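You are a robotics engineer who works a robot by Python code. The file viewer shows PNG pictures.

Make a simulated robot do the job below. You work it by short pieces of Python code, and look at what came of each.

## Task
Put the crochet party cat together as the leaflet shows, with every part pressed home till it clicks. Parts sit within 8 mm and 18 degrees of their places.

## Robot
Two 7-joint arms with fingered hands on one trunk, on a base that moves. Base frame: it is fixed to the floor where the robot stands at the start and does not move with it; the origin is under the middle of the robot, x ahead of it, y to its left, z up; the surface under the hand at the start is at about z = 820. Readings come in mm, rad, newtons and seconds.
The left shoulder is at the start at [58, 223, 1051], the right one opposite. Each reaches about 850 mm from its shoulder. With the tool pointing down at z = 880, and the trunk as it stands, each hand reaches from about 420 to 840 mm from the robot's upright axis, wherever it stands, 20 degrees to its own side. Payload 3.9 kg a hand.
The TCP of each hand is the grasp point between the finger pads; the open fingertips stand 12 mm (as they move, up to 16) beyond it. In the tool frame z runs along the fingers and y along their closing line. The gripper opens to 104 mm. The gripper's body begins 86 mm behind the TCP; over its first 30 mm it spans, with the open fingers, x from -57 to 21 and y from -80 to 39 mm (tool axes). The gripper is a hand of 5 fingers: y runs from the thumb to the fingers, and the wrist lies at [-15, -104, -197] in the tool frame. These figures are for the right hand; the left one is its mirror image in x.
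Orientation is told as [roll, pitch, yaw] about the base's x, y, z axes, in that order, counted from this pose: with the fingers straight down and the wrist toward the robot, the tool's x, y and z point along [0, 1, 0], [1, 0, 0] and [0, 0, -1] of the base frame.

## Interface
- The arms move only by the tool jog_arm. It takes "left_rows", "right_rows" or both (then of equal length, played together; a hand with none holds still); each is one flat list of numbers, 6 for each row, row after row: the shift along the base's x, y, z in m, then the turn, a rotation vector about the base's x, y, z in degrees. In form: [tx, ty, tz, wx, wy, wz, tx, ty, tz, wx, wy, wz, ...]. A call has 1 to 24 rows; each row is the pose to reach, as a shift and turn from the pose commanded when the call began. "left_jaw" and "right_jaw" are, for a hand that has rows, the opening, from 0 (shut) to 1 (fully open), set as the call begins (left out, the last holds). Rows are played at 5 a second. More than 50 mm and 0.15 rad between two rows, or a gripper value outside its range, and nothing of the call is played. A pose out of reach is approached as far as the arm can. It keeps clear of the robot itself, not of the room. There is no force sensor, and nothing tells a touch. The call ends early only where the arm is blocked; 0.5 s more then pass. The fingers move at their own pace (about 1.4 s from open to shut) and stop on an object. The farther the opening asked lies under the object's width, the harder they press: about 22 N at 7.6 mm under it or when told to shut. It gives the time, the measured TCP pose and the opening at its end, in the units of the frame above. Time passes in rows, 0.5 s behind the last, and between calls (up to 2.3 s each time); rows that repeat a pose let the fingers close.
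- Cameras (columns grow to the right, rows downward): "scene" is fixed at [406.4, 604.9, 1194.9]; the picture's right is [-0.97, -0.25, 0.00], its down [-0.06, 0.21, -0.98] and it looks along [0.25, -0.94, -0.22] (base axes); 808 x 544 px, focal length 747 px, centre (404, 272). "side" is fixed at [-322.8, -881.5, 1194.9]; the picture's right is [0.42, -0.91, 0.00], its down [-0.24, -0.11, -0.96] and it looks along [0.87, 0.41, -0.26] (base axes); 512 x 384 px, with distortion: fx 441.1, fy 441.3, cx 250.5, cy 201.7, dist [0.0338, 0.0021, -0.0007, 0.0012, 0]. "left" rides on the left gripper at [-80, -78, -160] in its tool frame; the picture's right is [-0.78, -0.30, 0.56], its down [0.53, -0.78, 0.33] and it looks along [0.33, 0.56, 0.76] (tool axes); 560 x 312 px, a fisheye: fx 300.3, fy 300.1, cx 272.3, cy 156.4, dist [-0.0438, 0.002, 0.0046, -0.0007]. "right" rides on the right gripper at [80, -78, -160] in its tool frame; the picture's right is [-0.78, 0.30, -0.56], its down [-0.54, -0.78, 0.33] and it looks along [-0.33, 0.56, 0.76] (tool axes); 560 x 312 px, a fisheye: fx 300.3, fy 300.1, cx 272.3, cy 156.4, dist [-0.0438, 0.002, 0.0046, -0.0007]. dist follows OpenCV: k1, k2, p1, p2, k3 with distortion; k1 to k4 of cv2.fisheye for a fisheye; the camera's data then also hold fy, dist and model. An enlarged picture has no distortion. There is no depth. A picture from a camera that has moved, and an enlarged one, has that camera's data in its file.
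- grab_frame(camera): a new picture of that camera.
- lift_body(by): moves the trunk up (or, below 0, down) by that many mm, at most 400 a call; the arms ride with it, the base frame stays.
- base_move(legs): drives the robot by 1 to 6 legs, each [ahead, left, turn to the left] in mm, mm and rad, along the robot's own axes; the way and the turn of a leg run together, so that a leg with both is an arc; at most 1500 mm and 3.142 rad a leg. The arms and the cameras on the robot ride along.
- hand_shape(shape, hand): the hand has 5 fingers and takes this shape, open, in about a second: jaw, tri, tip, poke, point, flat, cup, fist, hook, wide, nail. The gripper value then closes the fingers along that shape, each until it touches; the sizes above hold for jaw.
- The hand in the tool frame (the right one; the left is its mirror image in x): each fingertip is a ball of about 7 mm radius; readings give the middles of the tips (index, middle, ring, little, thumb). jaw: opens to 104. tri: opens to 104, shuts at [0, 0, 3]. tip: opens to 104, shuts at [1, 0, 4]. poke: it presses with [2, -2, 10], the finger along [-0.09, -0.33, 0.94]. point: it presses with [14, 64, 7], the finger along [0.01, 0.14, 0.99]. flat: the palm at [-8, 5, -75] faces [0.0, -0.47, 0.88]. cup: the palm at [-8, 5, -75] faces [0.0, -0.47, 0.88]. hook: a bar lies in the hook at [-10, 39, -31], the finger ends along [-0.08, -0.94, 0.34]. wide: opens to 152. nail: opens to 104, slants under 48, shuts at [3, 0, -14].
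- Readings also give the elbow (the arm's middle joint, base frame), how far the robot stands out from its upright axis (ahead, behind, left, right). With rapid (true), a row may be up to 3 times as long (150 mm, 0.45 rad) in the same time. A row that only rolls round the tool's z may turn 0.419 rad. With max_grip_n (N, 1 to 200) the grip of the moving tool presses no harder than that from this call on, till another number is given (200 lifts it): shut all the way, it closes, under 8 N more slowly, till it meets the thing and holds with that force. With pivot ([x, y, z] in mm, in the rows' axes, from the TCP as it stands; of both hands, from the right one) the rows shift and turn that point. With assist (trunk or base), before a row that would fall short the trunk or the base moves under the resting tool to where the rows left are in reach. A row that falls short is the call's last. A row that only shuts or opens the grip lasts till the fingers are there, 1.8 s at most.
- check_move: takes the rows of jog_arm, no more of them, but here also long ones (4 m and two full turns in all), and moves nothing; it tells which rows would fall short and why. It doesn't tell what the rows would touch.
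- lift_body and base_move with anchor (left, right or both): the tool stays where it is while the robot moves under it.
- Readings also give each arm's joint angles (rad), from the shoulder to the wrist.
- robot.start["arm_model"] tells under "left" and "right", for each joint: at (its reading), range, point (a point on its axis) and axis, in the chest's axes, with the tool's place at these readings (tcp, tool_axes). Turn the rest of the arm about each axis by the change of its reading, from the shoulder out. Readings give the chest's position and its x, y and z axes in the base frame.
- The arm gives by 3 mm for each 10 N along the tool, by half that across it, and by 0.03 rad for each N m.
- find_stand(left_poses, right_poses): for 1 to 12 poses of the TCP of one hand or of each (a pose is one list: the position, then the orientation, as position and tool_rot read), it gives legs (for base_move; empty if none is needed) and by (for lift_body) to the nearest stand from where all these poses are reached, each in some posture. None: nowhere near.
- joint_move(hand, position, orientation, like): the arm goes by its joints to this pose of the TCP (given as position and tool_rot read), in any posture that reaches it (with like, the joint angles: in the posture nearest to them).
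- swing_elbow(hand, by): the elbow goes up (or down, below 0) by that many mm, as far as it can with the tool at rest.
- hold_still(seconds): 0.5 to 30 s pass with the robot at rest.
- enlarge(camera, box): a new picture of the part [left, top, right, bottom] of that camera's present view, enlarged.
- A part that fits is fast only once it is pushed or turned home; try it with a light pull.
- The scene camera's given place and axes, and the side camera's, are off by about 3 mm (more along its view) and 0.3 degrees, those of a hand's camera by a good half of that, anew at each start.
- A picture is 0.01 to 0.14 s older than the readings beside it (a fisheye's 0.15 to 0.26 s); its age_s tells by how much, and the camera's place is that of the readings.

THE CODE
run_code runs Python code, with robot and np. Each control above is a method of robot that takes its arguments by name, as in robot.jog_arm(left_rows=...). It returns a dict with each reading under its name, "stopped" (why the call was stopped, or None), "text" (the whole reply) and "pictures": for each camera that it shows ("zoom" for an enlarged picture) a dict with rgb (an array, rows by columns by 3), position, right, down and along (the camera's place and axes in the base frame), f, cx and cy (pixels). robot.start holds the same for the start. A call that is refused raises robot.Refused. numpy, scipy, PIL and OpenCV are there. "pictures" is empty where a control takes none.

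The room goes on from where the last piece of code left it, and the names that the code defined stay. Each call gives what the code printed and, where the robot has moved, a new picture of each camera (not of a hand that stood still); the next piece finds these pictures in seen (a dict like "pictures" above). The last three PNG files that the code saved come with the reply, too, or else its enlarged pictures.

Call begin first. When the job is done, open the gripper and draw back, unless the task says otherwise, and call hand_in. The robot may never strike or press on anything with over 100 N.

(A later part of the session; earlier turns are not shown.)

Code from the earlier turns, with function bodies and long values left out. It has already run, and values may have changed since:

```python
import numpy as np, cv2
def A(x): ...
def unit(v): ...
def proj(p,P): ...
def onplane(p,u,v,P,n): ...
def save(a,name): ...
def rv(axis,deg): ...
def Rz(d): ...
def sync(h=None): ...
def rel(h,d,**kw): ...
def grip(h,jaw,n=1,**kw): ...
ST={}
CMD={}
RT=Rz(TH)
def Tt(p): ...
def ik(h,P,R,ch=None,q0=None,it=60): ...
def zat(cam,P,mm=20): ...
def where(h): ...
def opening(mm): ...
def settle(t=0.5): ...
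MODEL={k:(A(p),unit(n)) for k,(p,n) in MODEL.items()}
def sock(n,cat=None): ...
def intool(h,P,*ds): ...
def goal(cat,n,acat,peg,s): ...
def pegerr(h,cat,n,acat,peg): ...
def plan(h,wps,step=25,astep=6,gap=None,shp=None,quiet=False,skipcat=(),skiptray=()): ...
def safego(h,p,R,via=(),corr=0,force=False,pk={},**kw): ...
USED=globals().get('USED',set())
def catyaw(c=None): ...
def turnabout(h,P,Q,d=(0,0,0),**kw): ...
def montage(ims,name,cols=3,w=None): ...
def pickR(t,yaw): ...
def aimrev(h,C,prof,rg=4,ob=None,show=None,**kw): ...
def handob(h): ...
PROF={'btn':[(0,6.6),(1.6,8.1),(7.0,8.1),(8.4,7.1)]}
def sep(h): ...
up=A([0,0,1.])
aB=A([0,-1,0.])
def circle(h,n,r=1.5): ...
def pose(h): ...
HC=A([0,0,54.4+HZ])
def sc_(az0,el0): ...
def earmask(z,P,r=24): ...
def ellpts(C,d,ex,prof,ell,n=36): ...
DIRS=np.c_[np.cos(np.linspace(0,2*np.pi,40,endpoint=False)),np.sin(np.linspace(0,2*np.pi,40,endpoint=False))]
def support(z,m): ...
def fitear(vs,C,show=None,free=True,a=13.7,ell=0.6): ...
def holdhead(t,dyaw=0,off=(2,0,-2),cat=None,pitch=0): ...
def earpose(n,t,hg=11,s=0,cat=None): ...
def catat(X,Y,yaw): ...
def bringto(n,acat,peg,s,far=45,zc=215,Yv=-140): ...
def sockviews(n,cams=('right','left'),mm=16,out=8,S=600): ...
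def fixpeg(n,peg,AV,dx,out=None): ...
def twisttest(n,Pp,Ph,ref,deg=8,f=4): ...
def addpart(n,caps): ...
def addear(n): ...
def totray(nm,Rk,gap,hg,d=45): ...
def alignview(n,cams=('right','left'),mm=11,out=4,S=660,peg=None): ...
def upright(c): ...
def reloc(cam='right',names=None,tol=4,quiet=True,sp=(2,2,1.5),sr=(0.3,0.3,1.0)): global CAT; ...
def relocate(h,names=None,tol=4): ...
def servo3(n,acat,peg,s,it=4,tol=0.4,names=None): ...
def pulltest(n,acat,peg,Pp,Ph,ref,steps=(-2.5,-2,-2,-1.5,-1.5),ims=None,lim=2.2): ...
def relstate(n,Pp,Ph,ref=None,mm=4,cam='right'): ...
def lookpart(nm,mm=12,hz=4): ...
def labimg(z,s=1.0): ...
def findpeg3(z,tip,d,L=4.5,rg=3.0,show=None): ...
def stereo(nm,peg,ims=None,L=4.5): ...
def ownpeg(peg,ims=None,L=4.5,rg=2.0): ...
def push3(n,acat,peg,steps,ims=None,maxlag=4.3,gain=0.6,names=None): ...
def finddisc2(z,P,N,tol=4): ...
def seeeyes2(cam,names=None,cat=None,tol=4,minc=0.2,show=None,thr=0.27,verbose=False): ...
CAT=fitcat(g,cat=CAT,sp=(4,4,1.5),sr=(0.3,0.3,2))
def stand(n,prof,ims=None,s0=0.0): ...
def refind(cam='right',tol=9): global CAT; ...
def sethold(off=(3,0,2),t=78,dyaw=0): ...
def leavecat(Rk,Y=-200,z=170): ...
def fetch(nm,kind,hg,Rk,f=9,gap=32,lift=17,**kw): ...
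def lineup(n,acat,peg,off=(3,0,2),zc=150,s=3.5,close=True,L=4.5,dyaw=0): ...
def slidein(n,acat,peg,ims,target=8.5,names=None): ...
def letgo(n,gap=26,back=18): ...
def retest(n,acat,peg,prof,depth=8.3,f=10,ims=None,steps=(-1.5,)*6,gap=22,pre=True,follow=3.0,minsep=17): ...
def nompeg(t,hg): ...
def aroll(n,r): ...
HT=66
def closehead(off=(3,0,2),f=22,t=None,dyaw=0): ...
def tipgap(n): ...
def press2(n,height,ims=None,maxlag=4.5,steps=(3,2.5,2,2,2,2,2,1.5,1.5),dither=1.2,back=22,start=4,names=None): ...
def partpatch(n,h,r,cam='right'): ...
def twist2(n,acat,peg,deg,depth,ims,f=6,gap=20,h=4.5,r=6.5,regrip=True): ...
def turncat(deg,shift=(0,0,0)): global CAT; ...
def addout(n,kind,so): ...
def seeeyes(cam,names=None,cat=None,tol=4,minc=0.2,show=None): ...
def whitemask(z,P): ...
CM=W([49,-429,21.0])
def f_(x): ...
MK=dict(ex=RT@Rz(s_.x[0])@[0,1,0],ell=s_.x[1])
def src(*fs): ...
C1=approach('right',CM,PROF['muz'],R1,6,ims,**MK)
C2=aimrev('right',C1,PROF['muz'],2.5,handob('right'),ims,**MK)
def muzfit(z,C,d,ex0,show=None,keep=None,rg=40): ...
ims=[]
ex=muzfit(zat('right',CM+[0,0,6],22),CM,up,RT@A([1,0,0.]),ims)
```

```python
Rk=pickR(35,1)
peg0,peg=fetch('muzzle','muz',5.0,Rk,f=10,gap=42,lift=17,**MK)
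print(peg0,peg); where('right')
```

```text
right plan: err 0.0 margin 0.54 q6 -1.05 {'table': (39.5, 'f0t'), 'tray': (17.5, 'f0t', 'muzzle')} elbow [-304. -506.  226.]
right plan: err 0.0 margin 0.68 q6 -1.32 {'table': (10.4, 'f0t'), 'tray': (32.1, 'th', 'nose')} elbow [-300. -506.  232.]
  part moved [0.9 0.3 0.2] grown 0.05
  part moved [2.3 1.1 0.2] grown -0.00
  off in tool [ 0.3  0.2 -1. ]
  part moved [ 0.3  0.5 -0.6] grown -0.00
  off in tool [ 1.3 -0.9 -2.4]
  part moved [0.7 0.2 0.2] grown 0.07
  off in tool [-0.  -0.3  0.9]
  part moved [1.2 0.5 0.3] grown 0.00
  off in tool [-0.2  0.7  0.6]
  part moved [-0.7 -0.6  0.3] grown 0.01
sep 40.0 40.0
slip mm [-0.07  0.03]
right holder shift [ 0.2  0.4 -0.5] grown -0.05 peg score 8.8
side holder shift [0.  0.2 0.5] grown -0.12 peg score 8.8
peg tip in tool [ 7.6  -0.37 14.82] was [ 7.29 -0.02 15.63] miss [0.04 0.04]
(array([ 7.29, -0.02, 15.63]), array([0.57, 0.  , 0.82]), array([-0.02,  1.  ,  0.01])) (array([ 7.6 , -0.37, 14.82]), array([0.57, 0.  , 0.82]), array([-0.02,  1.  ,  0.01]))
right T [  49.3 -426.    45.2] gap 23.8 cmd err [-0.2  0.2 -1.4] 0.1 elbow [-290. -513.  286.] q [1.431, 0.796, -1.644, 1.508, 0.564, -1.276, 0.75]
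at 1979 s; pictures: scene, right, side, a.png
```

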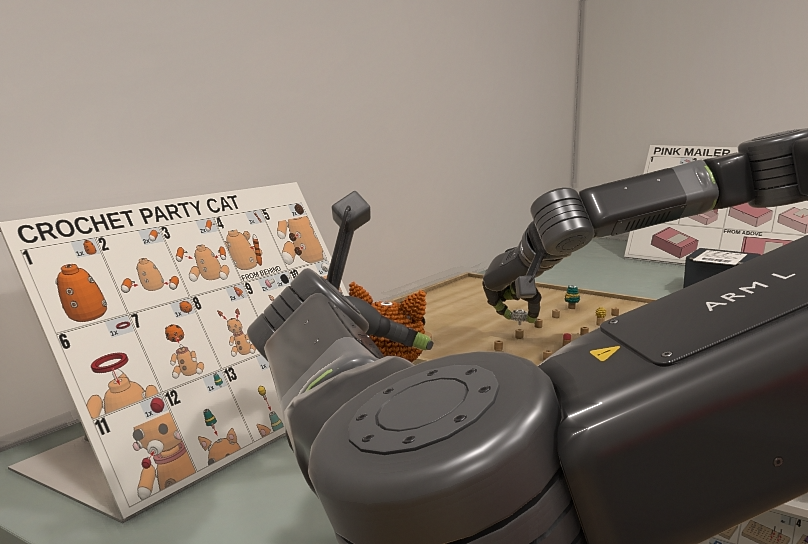

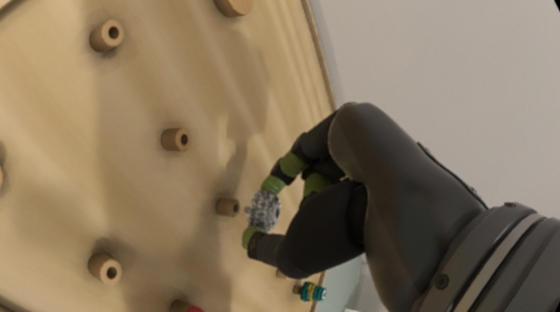

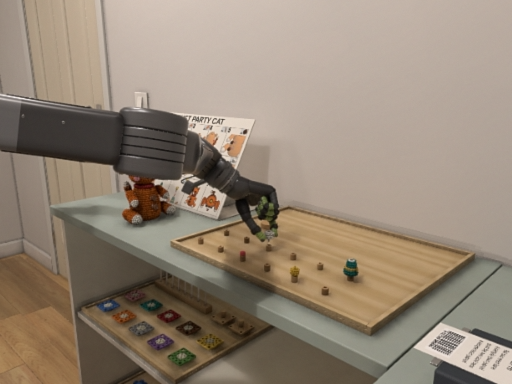

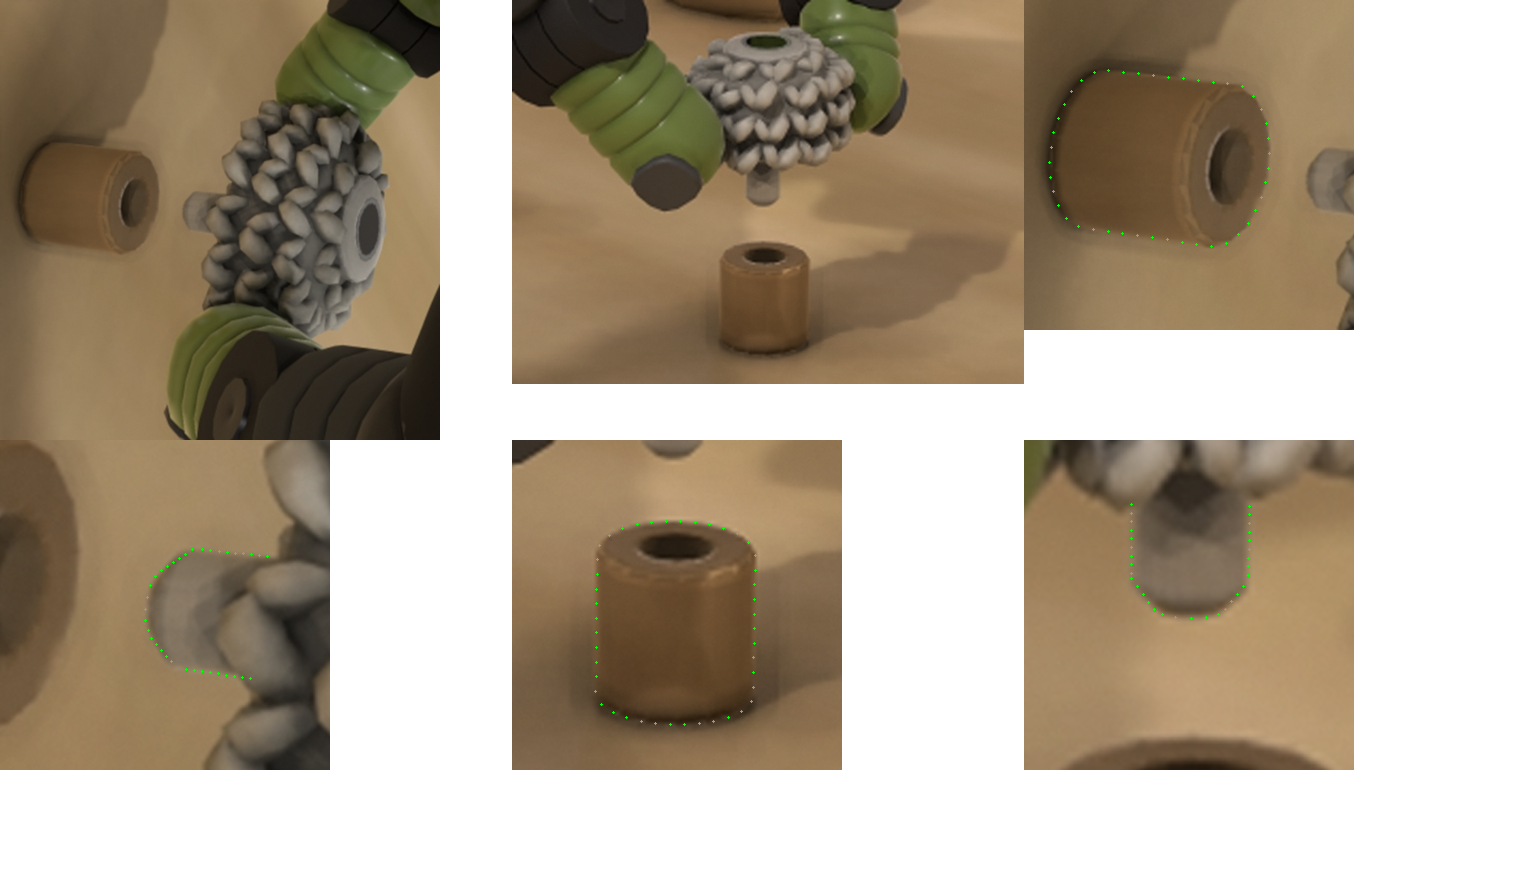

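```python
peg=(peg[0],peg[1],pose('right')[1].T@ex); print(peg)
pegMuz=peg
sethold(off=(4,0,1),t=HT,dyaw=0); where('left')
bringto('muz',aB,peg,15,zc=170,Yv=-170); where('right')
print(reloc('right',quiet=False,tol=6,sr=(0.3,0.3,2))); print(Tt(CAT[0]),catyaw())
save(zat('right',sock('muz')[0],45)['rgb'],'a.png')
```

```text
(array([ 7.6 , -0.37, 14.82]), array([0.57, 0.  , 0.82]), array([ 0.01,  1.  , -0.01]))
left plan: err 0.0 margin 0.73 q6 -0.42 {'cat': (6.0, 'f2', 'head')} elbow [-355.  370.  166.]
left T [ -1.8  -0.1 135.4] gap 96.1 cmd err [ 2.1  0.9 -0.8] 0.2 elbow [-339.  388.  228.] q [1.114, 0.871, -1.299, 1.78, 0.908, -0.283, 1.644]
right plan: err 0.0 margin 0.55 q6 -0.72 {'cat': (23.4, 'f0t', 'eyeM')} elbow [-322. -433.  121.]
right T [  4.1 -74.1 118.9] gap 23.4 cmd err [-0.2 -1.   0.1] 0.5 elbow [-297. -481.  194.] q [1.052, 0.661, -1.164, 1.583, 1.477, -0.421, 0.929]
cat by ['right'] ['top', 'muz', 'eyePo', 'eyeMo'] T [-3.1  -8.68 -1.14] rpy [ 0.11  0.06 96.35] res 0.09 sd [0.5 0.4 0.2 0.2 0.2 0.2]
4
[-3.1  -8.68 -1.14] 96.35291475352074
at 1987 s; pictures: scene, right, left, side, a.png
```

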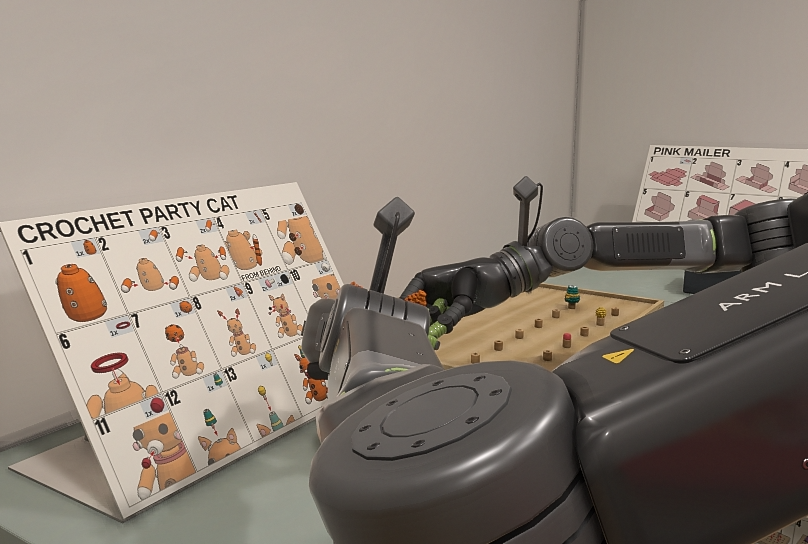

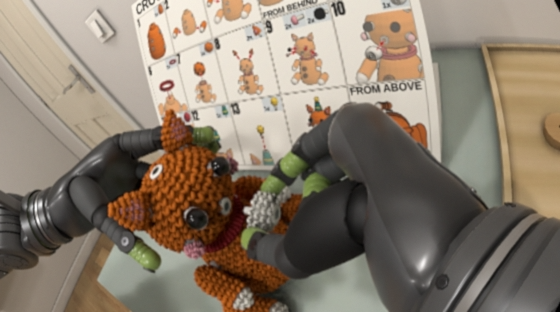

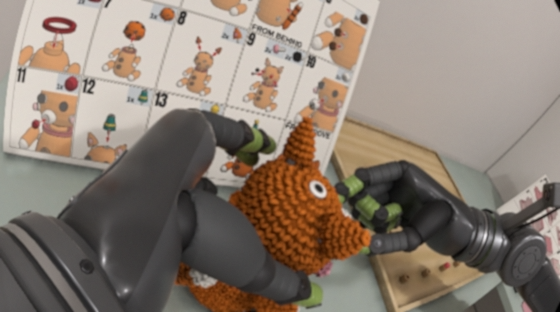

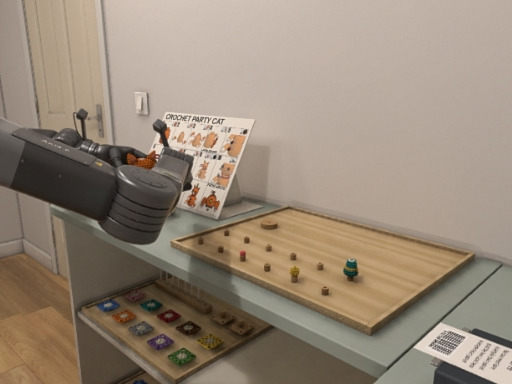

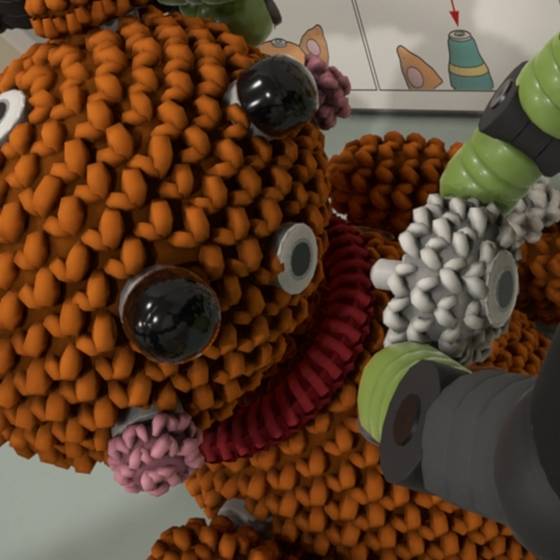

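```python
closehead((4,0,1),dyaw=0)
print(reloc('right',quiet=False,tol=6,sr=(0.3,0.3,2)))
ims=[]; peg=ownpeg(peg,ims,L=3.2,rg=1.5)
servo3('muz',aB,peg,3.5)
AV=alignview('muz',cams=('right',),peg=peg); montage([AV[0][0],cv2.resize(ims[0],(660,660))],'a.png',2)
print(ST['left_fingertips'])
```

```text
left off [-0.4 -2.8  2.5]
gap 76.8
cat by ['right'] ['top', 'muz', 'eyePo', 'eyeMo'] T [-3.17 -8.94 -1.16] rpy [ 0.16  0.1  96.49] res 0.10 sd [0.5 0.4 0.2 0.2 0.2 0.2]
4
own view: tip moved [ 0.05 -0.35  0.18] score 12.2
  tip: out 15.34, across -1.09 0.06; tilt 0.6 roll 0.1
  tip: out 2.82, across -0.95 -0.17; tilt 0.9 roll 0.3
  tip: out 3.34, across 0.67 0.74; tilt 0.7 roll 0.2
  tip: out 2.74, across 0.15 0.49; tilt 0.8 roll 0.2
  tip: out 2.43, across -0.25 -0.65; tilt 0.8 roll 0.2
right right in cat [ 0.07  0.9  -0.43] view off-axis 59 px/mm 30.0
[[-7.7, 44.3, 4.2], [9.3, 45.8, 4.3], [25.0, -4.8, -64.9], [36.8, -4.9, -69.9], [-0.2, -46.0, 3.3]]
at 1997 s; pictures: scene, right, left, side, a.png
```

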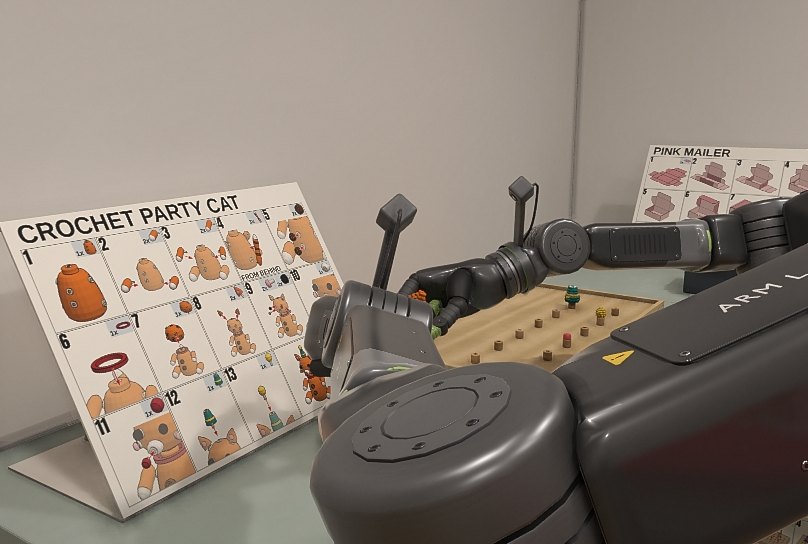

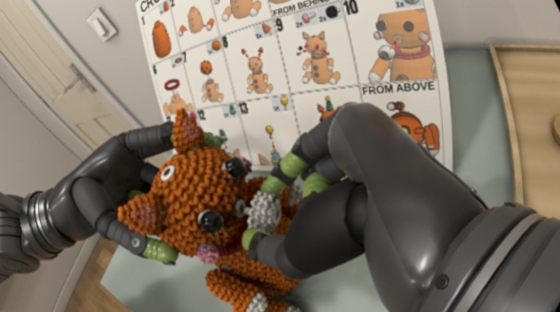

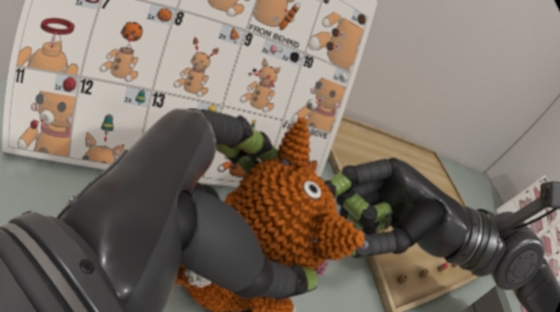

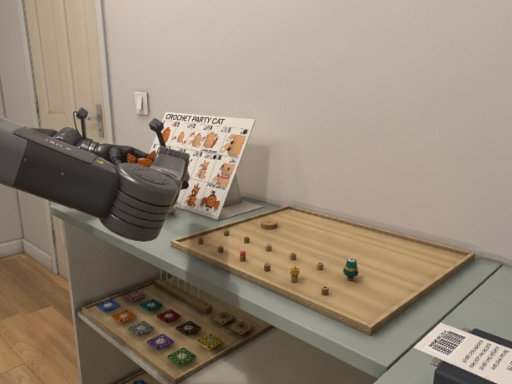

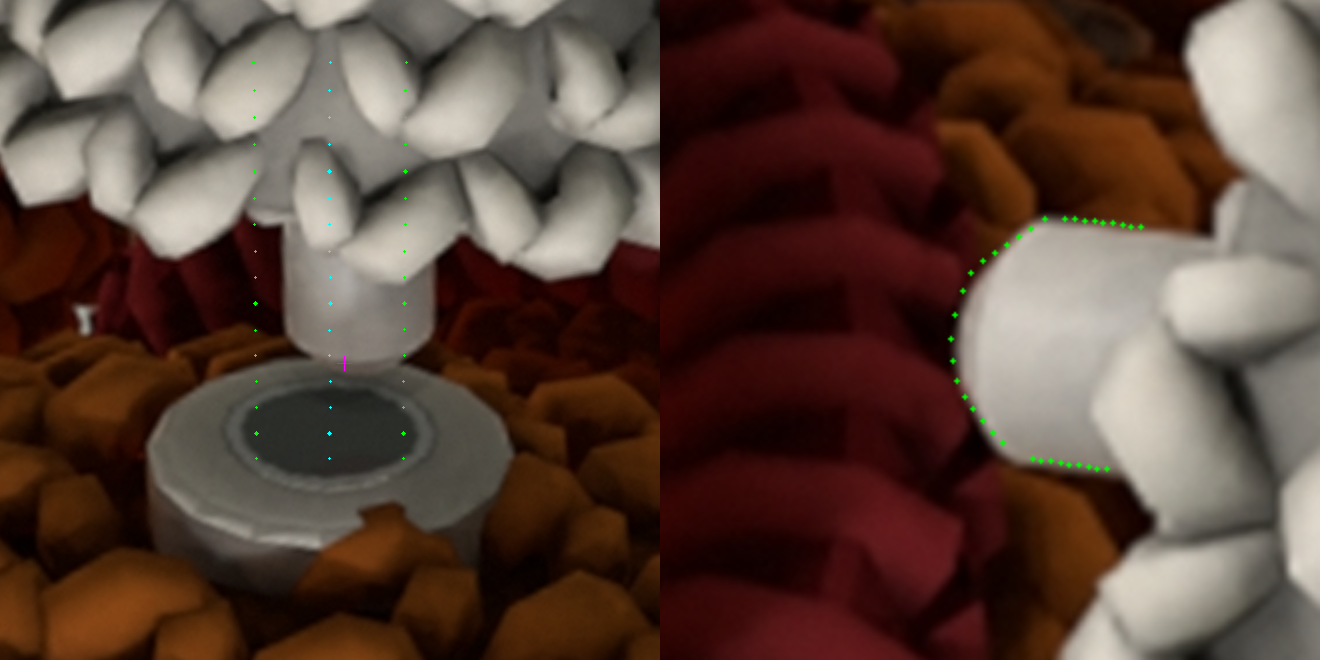

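```python
settle(); reloc('right',quiet=False); ims=[]; peg=ownpeg(peg,ims,L=3.2,rg=1.5); pegerr('right',CAT,'muz',aB,peg)
print(peg[0],pegMuz[0])
servo3('muz',aB,peg,3.0,it=3,tol=0.45)
peg=ownpeg(peg,ims,L=3.2,rg=1.5); pegerr('right',CAT,'muz',aB,peg)
AV=alignview('muz',cams=('right',),peg=peg); montage([AV[0][0],cv2.resize(ims[-1],(660,660))],'a.png',2)
```

```text
cat by ['right'] ['top', 'muz', 'eyePo', 'eyeMo'] T [ -3.32 -10.2   -0.62] rpy [ 0.27  0.2  96.74] res 0.13 sd [0.5 0.3 0.2 0.2 0.2 0.2]
own view: tip moved [-0.56 -0.3  -0.1 ] score 11.4
  tip: out 2.79, across -0.57 -1.14; tilt 0.9 roll 0.2
[ 7.09 -1.02 14.9 ] [ 7.6  -0.37 14.82]
  tip: out 2.79, across -0.51 -1.06; tilt 0.8 roll 0.3
  tip: out 2.99, across -0.43 -0.20; tilt 0.8 roll 0.2
  tip: out 3.40, across -0.35 -0.36; tilt 0.7 roll 0.1
  tip: out 3.29, across 0.65 0.53; tilt 0.7 roll 0.1
own view: tip moved [0.41 0.04 0.15] score 11.5
  tip: out 2.93, across 0.69 0.78; tilt 0.7 roll 0.1
right right in cat [ 0.07  0.9  -0.42] view off-axis 59 px/mm 30.0
at 2000 s; pictures: scene, side, a.png
```

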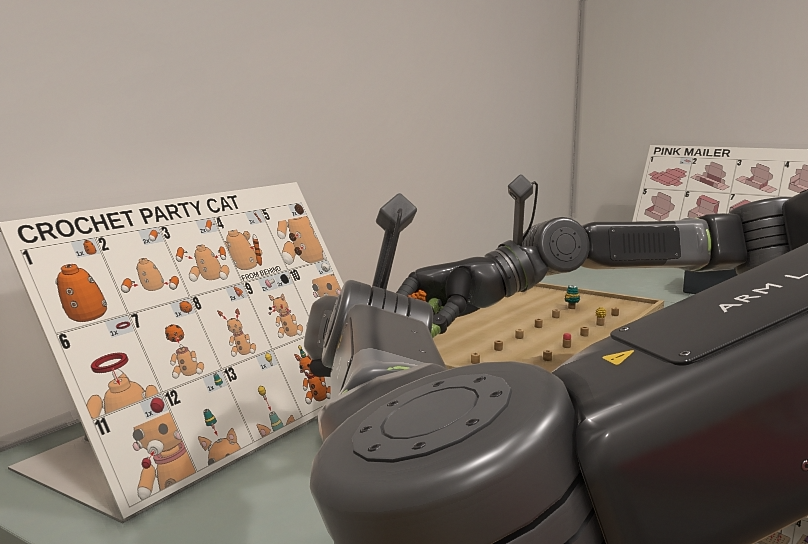

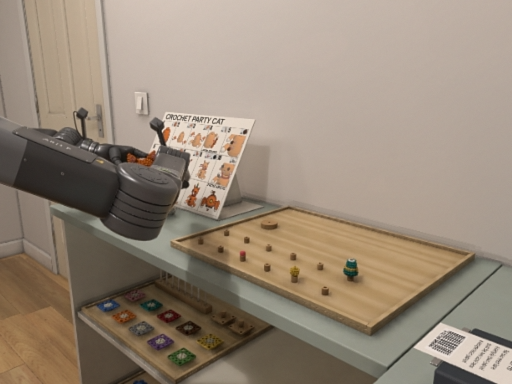

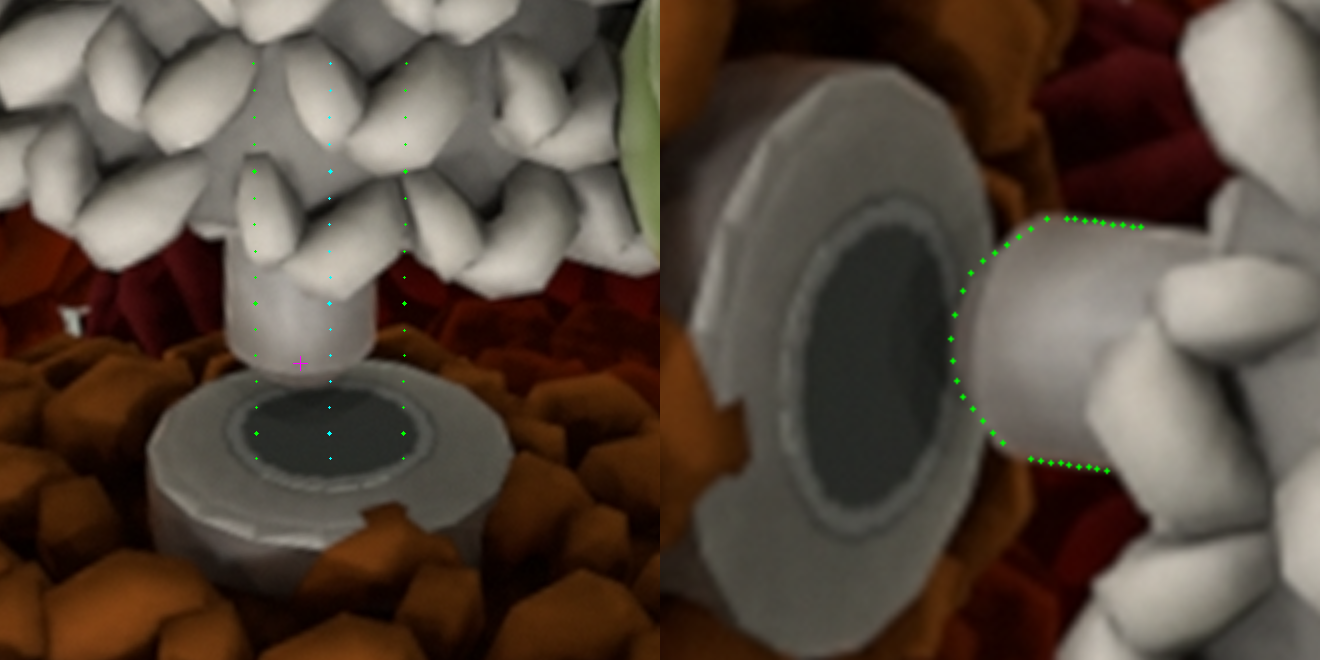

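```python
ims=[]; ok=slidein('muz',aB,peg,ims); print(ok)
montage(ims,'a.png',4)
```

```text
step 2.5 lag 0.0 sep 39.1 eyes 3 cat [-2.9 -7.8 -0.8] 96.4  tip: out 1.32, across 0.39 0.54; tilt 0.6 roll -0.2
step 2.5 lag 0.1 sep 39.1 eyes 3 cat [-3.  -7.1 -1.2] 96.3  tip: out -0.82, across -0.89 0.10; tilt 0.5 roll -0.2
step 2.5 lag 0.5 sep 39.1 eyes 3 cat [-3.4 -7.3 -1.6] 96.4  tip: out -3.38, across 0.08 0.51; tilt 0.7 roll -0.0
step 2.5 lag 1.0 sep 39.1 eyes 3 cat [-1.6 -7.4  0.1] 96.4  tip: out -5.12, across -0.11 0.25; tilt 0.6 roll -0.3
step 1.8 lag 1.4 sep 39.1 eyes 3 cat [-0.9 -7.8 -0.1] 96.4  tip: out -7.12, across 0.09 -0.07; tilt 0.6 roll -0.4
step 1.8 lag 1.5 sep 38.8 eyes 3 cat [-2.  -7.4 -1.9] 96.6  tip: out -8.95, across 0.47 0.11; tilt 0.9 roll -0.1
True
at 2007 s; pictures: scene, right, side, a.png
```

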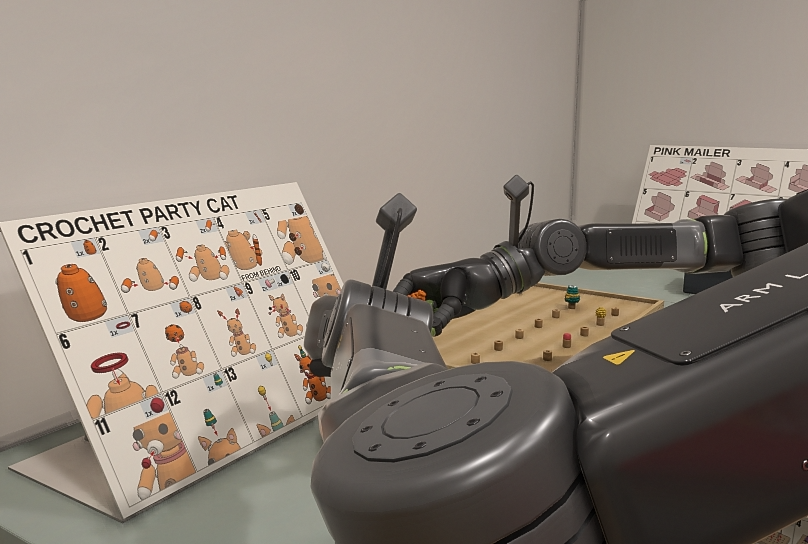

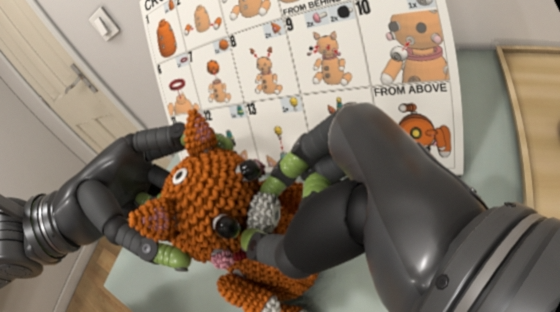

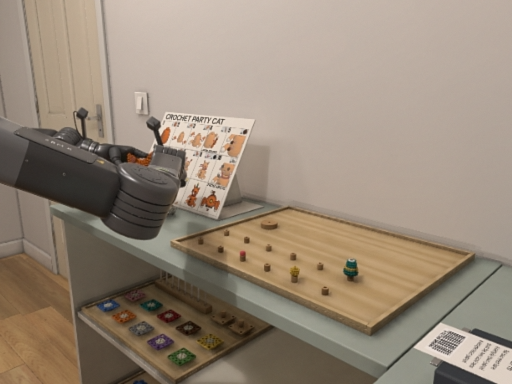

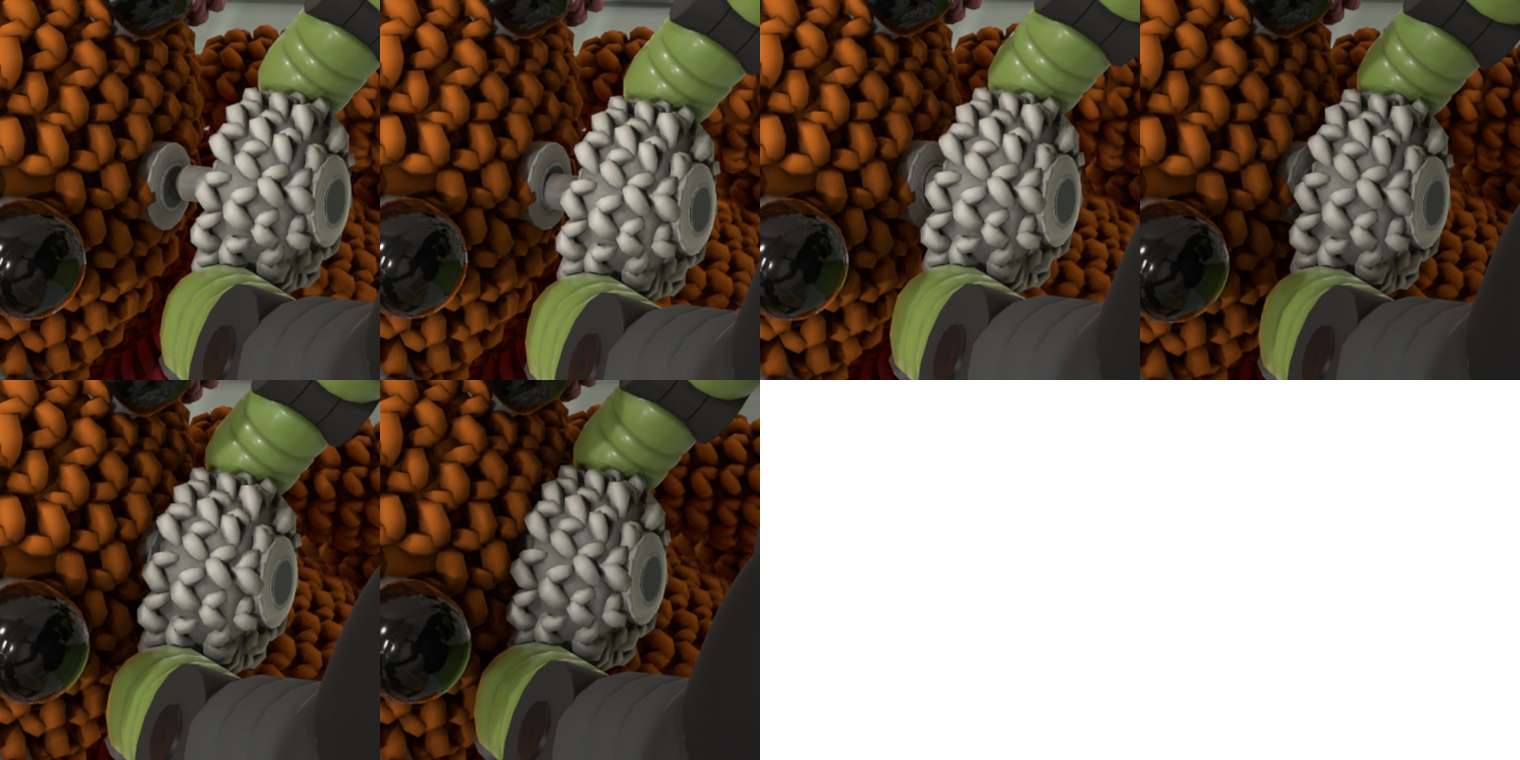

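```python
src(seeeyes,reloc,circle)
Pm,Nm=MODEL['muz']; MODEL['nose']=(Pm+Nm*15.95,Nm.copy()); USED.add('nose')
def sockoff(n,cam='right',tol=4):
    g=seeeyes(cam,[n],tol=tol,minc=0.2)
    if not g: print('   not seen'); return None
    m,z,uv=g[0]; P,N=sock(n); v=unit(P-A(z['position'])); Q=onplane(z,uv[0],uv[1],P,v); Np=N-v*(N@v)
    o=(Q-P)@Np/(Np@Np); print('   socket %s: out %.2f side %.2f'%(n,o,(Q-P)@unit(np.cross(N,v)))); return o
reloc('right'); sockoff('nose')
grip('right',0,n=1,max_grip_n=17); settle(); reloc('right'); sockoff('nose')
ims=[]
for k in range(4):
    push3('muz',aB,peg,[1.7],ims); sockoff('nose')
    if (pose('right')[0]-CMD['right'][0])@sock('muz')[1]>4.3: break
montage(ims,'a.png',4)
```

```text
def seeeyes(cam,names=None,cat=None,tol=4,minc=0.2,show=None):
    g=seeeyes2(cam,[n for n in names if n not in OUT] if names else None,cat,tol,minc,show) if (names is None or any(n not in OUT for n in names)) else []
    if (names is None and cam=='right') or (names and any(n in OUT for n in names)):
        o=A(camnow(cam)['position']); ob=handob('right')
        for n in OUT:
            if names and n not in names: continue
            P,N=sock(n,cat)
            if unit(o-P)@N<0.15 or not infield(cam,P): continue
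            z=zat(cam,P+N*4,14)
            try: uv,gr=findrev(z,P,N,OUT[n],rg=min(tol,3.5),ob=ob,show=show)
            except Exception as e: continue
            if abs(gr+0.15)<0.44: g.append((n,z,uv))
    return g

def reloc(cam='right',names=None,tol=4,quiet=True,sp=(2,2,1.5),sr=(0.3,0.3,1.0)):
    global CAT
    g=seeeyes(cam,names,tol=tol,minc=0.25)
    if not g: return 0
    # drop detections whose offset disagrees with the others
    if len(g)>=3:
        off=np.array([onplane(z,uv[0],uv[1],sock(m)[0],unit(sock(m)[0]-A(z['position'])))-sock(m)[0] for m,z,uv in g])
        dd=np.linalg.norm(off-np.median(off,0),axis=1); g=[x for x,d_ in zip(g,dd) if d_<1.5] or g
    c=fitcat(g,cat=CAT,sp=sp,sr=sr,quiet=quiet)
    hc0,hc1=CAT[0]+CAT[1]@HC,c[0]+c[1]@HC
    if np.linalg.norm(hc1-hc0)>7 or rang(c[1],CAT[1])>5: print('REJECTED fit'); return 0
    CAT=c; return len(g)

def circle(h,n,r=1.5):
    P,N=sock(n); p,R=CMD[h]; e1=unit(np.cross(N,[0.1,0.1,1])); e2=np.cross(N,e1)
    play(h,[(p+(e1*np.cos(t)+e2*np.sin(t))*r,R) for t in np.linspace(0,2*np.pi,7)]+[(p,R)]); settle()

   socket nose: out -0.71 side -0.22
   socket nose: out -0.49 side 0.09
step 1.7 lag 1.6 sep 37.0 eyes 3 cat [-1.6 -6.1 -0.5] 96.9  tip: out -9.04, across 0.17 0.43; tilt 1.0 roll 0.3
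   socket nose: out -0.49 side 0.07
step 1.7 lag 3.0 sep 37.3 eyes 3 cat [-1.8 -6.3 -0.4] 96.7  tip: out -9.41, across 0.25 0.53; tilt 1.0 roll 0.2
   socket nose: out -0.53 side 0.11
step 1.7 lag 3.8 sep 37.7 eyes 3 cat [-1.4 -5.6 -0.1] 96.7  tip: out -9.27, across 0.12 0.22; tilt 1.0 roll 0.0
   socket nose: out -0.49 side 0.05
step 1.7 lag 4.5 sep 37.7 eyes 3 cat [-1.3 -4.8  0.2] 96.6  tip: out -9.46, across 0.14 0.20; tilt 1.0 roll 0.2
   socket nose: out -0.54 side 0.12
at 2012 s; pictures: scene, right, side, a.png
```

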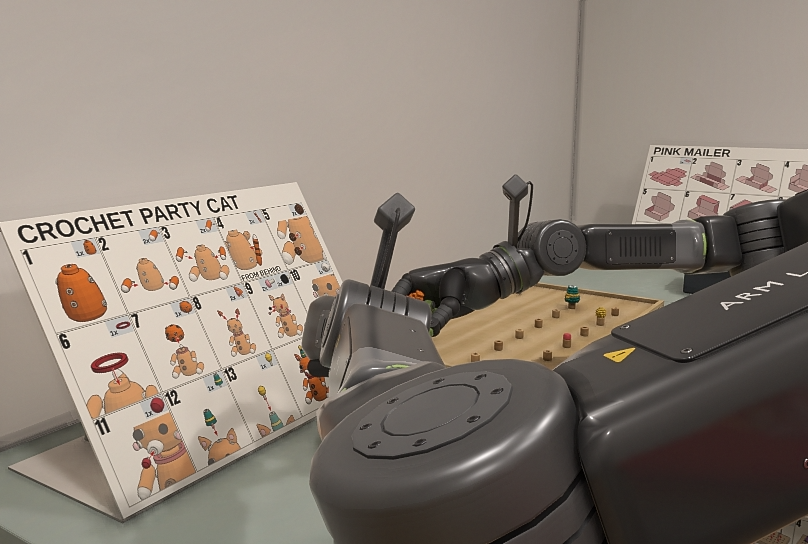

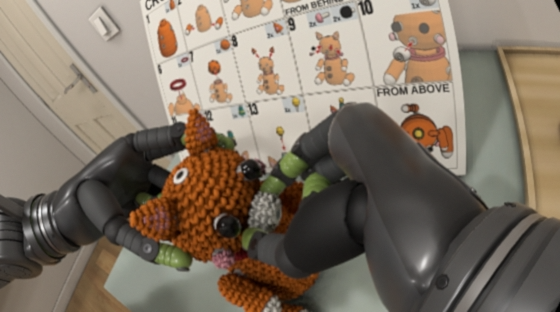

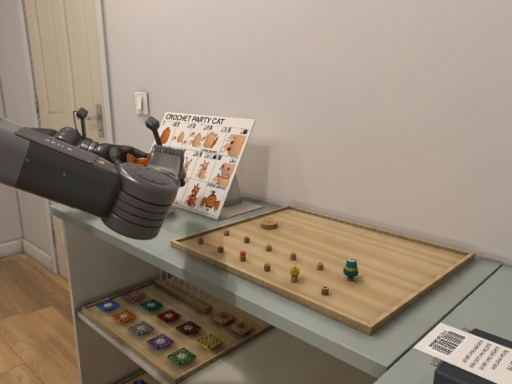

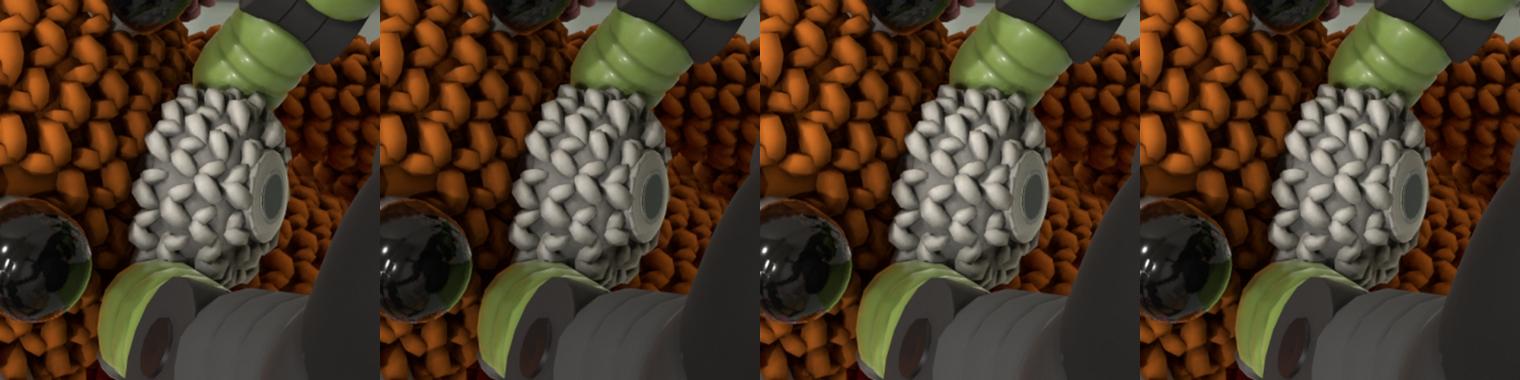

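```python
N=sock('muz')[1]; ims=[]
rel('right',N*4.0,step=2); settle(); grip('right',0,n=1,max_grip_n=11); settle()
reloc('right'); o0=sockoff('nose'); h0=CAT[0]+CAT[1]@HC
for k in range(6):
    rel('right',N*1.5,step=1.5); settle(); reloc('right'); lag=(pose('right')[0]-CMD['right'][0])@N
    print('pull',1.5*(k+1),'lag %.1f sep %.1f head moved %.1f'%(lag,sep('right'),(CAT[0]+CAT[1]@HC-h0)@N),end=''); pegerr('right',CAT,'muz',aB,peg); o=sockoff('nose')
    ims.append(cv2.resize(zat('right',sock('muz')[0]+N*5,18)['rgb'],(380,380)))
    if o is None or o-o0>1.2 or lag<-2.6: break
montage(ims,'a.png',3)
```

```text
socket nose: out -0.63 side 0.15
pull 1.5 lag 0.1 sep 39.8 head moved 0.6  tip: out -9.46, across -0.48 0.01; tilt 1.0 roll 0.3
   socket nose: out -0.64 side 0.08
pull 3.0 lag -0.2 sep 39.9 head moved 1.9  tip: out -9.42, across -0.58 -0.16; tilt 1.0 roll 0.2
   socket nose: out -0.69 side 0.11
pull 4.5 lag -0.6 sep 39.9 head moved 2.6  tip: out -9.14, across -0.89 -0.50; tilt 1.1 roll 0.1
   socket nose: out -0.68 side 0.01
pull 6.0 lag -2.3 sep 39.9 head moved 2.3  tip: out -8.91, across -0.91 -0.50; tilt 1.1 roll 0.1
   socket nose: out -0.68 side -0.02
pull 7.5 lag -1.8 sep 39.6 head moved 4.1  tip: out -8.69, across -0.75 -0.77; tilt 1.3 roll 0.2
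   socket nose: out -0.73 side 0.06
pull 9.0 lag -3.0 sep 39.6 head moved 3.6  tip: out -7.93, across -0.77 -0.97; tilt 1.5 roll 0.0
   socket nose: out -0.63 side 0.05
at 2021 s; pictures: scene, right, side, a.png
```

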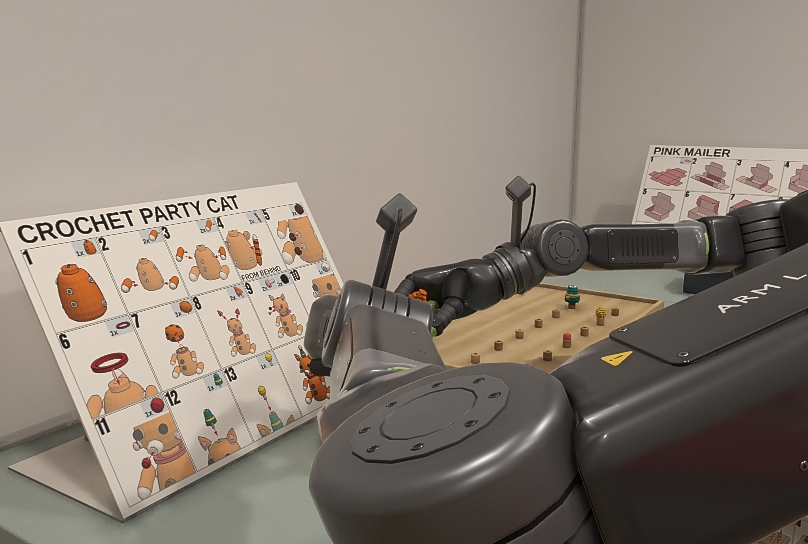

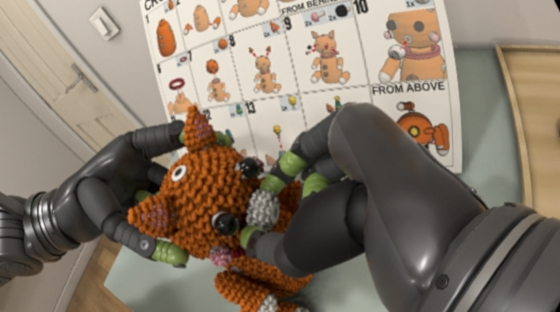

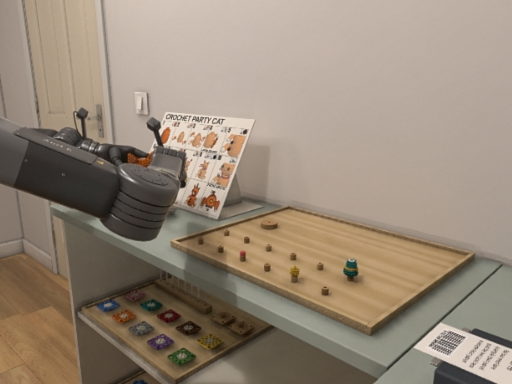

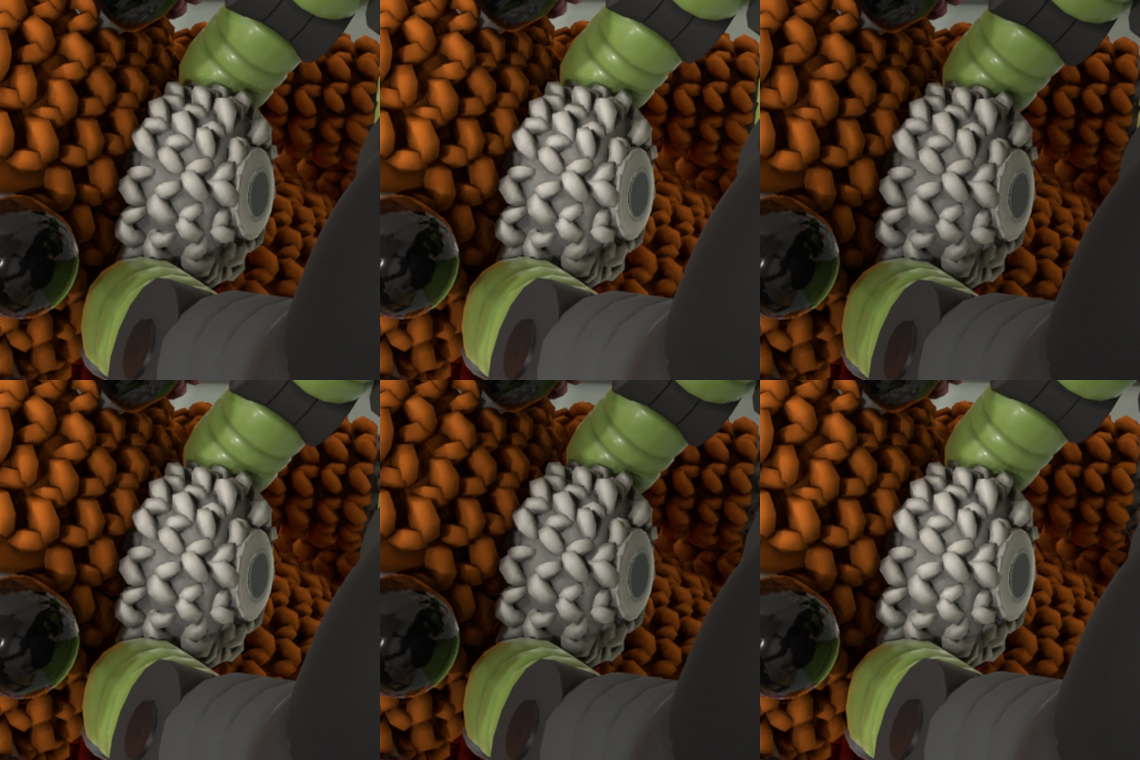

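```python
rel('right',-N*5.5,step=2); grip('right',0,n=1,max_grip_n=5); settle(); ims=[]
twist2('muz',aB,peg,9,8.9,ims,h=8,r=11.5,regrip=False)
turnabout('right',sock('muz')[0],rv(N,-9),astep=3); settle()
letgo('muz',gap=36,back=22)
grip('left',0,n=1,max_grip_n=6); grip('left',opening(96),n=3); settle()
print(refind()); print(Tt(CAT[0]),catyaw()); sockoff('nose')
ims.append(cv2.resize(zat('right',sock('muz')[0]+N*5,40)['rgb'],(402,402)))
montage(ims,'a.png',4)
```

```text
hand turned 9, part turned 1.5 against the head (match 0.97, axial 0.11)
top 0.77; cat by ['right'] ['top'] T [-1.8  -8.17 -0.49] rpy [-0.   -0.01 96.29] res 0.00 sd [1.2 1.5 1.  0.1 0.1 3. ]
1
[-1.8  -8.17 -0.49] 96.29176070626296
   socket nose: out -1.54 side -0.29
at 2033 s; pictures: scene, right, left, side, a.png
```

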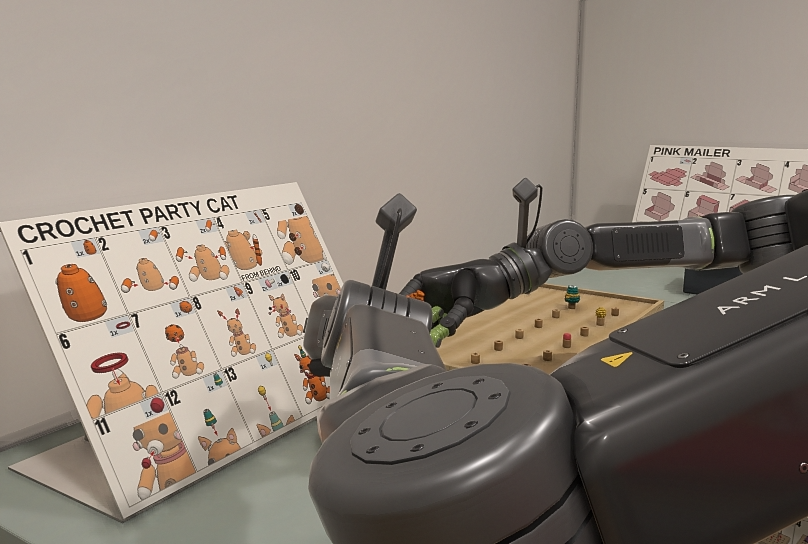

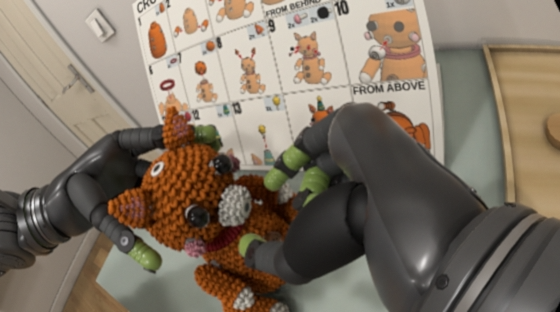

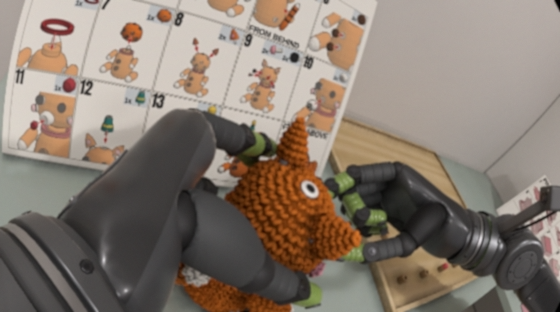

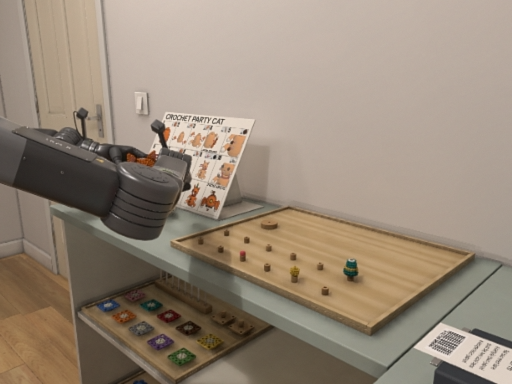

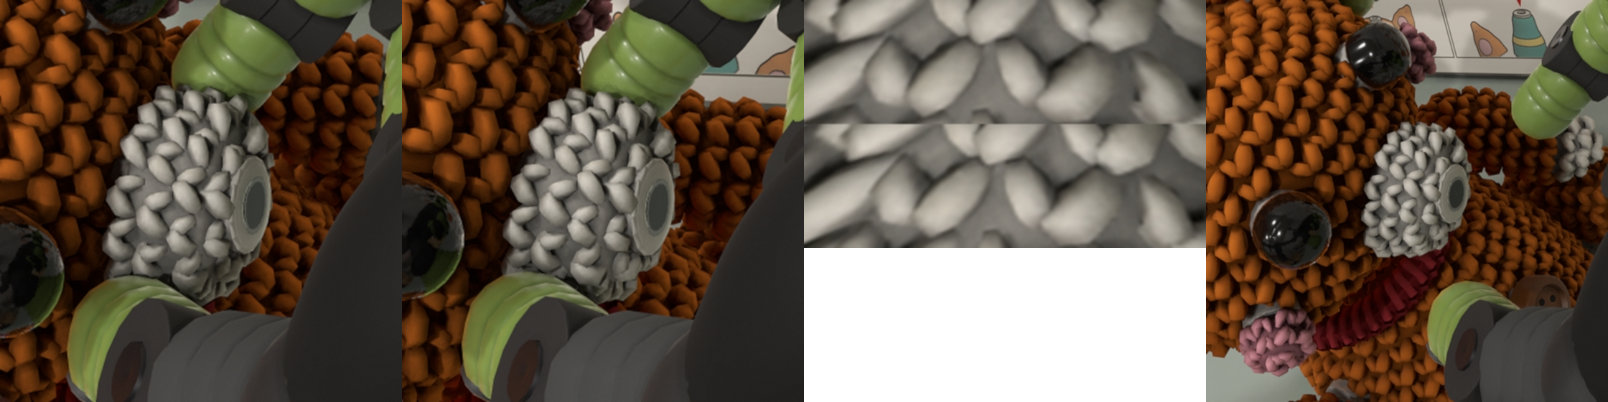

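```python
reloc('right',quiet=False); sockoff('nose')
MODEL['nose']=(Pm+Nm*15.4,Nm.copy()); USED.discard('nose')
addpart('muz',[(6,6,11.5,(0,-3.2,0),(0,3.2,0))])
reloc('right',quiet=False)
Rk=pickR(35,0); leavecat(Rk)
C=totray('nose',Rk,30,4,d=30)
ims=lookpart('nose',10,4); montage(ims,'a.png',3); print(PROF['eye'],PROF['cheek'])
```

```text
cat by ['right'] ['top', 'eyePo', 'eyeMo'] T [-1.22 -6.   -1.53] rpy [ 0.   -0.06 95.71] res 0.04 sd [0.6 0.5 0.2 0.2 0.2 0.2]
   socket nose: out -0.53 side 0.03
cat by ['right'] ['top', 'nose', 'eyePo', 'eyeMo'] T [-0.87 -5.68 -1.52] rpy [-0.12 -0.16 95.68] res 0.04 sd [0.5 0.4 0.2 0.2 0.2 0.2]
right plan: err 0.0 margin 0.61 q6 -0.51 {'cat': (30.0, 'f0t', 'muz')} elbow [-260. -480.  301.]
right plan: err 0.0 margin 0.43 q6 -1.37 {'table': (36.5, 'f0t'), 'tray': (18.8, 'f0t', 'nose')} elbow [-344. -548.  240.]
[(0, 6.2), (0.6, 6.85), (5.3, 6.85), (7.5, 6.2), (9.2, 4.5), (10.4, 2.0), (10.7, 0.3)] [(0, 6.3), (1, 6.9), (5, 6.9), (8, 5.5), (9, 2.5)]
at 2042 s; pictures: scene, right, side, a.png
```

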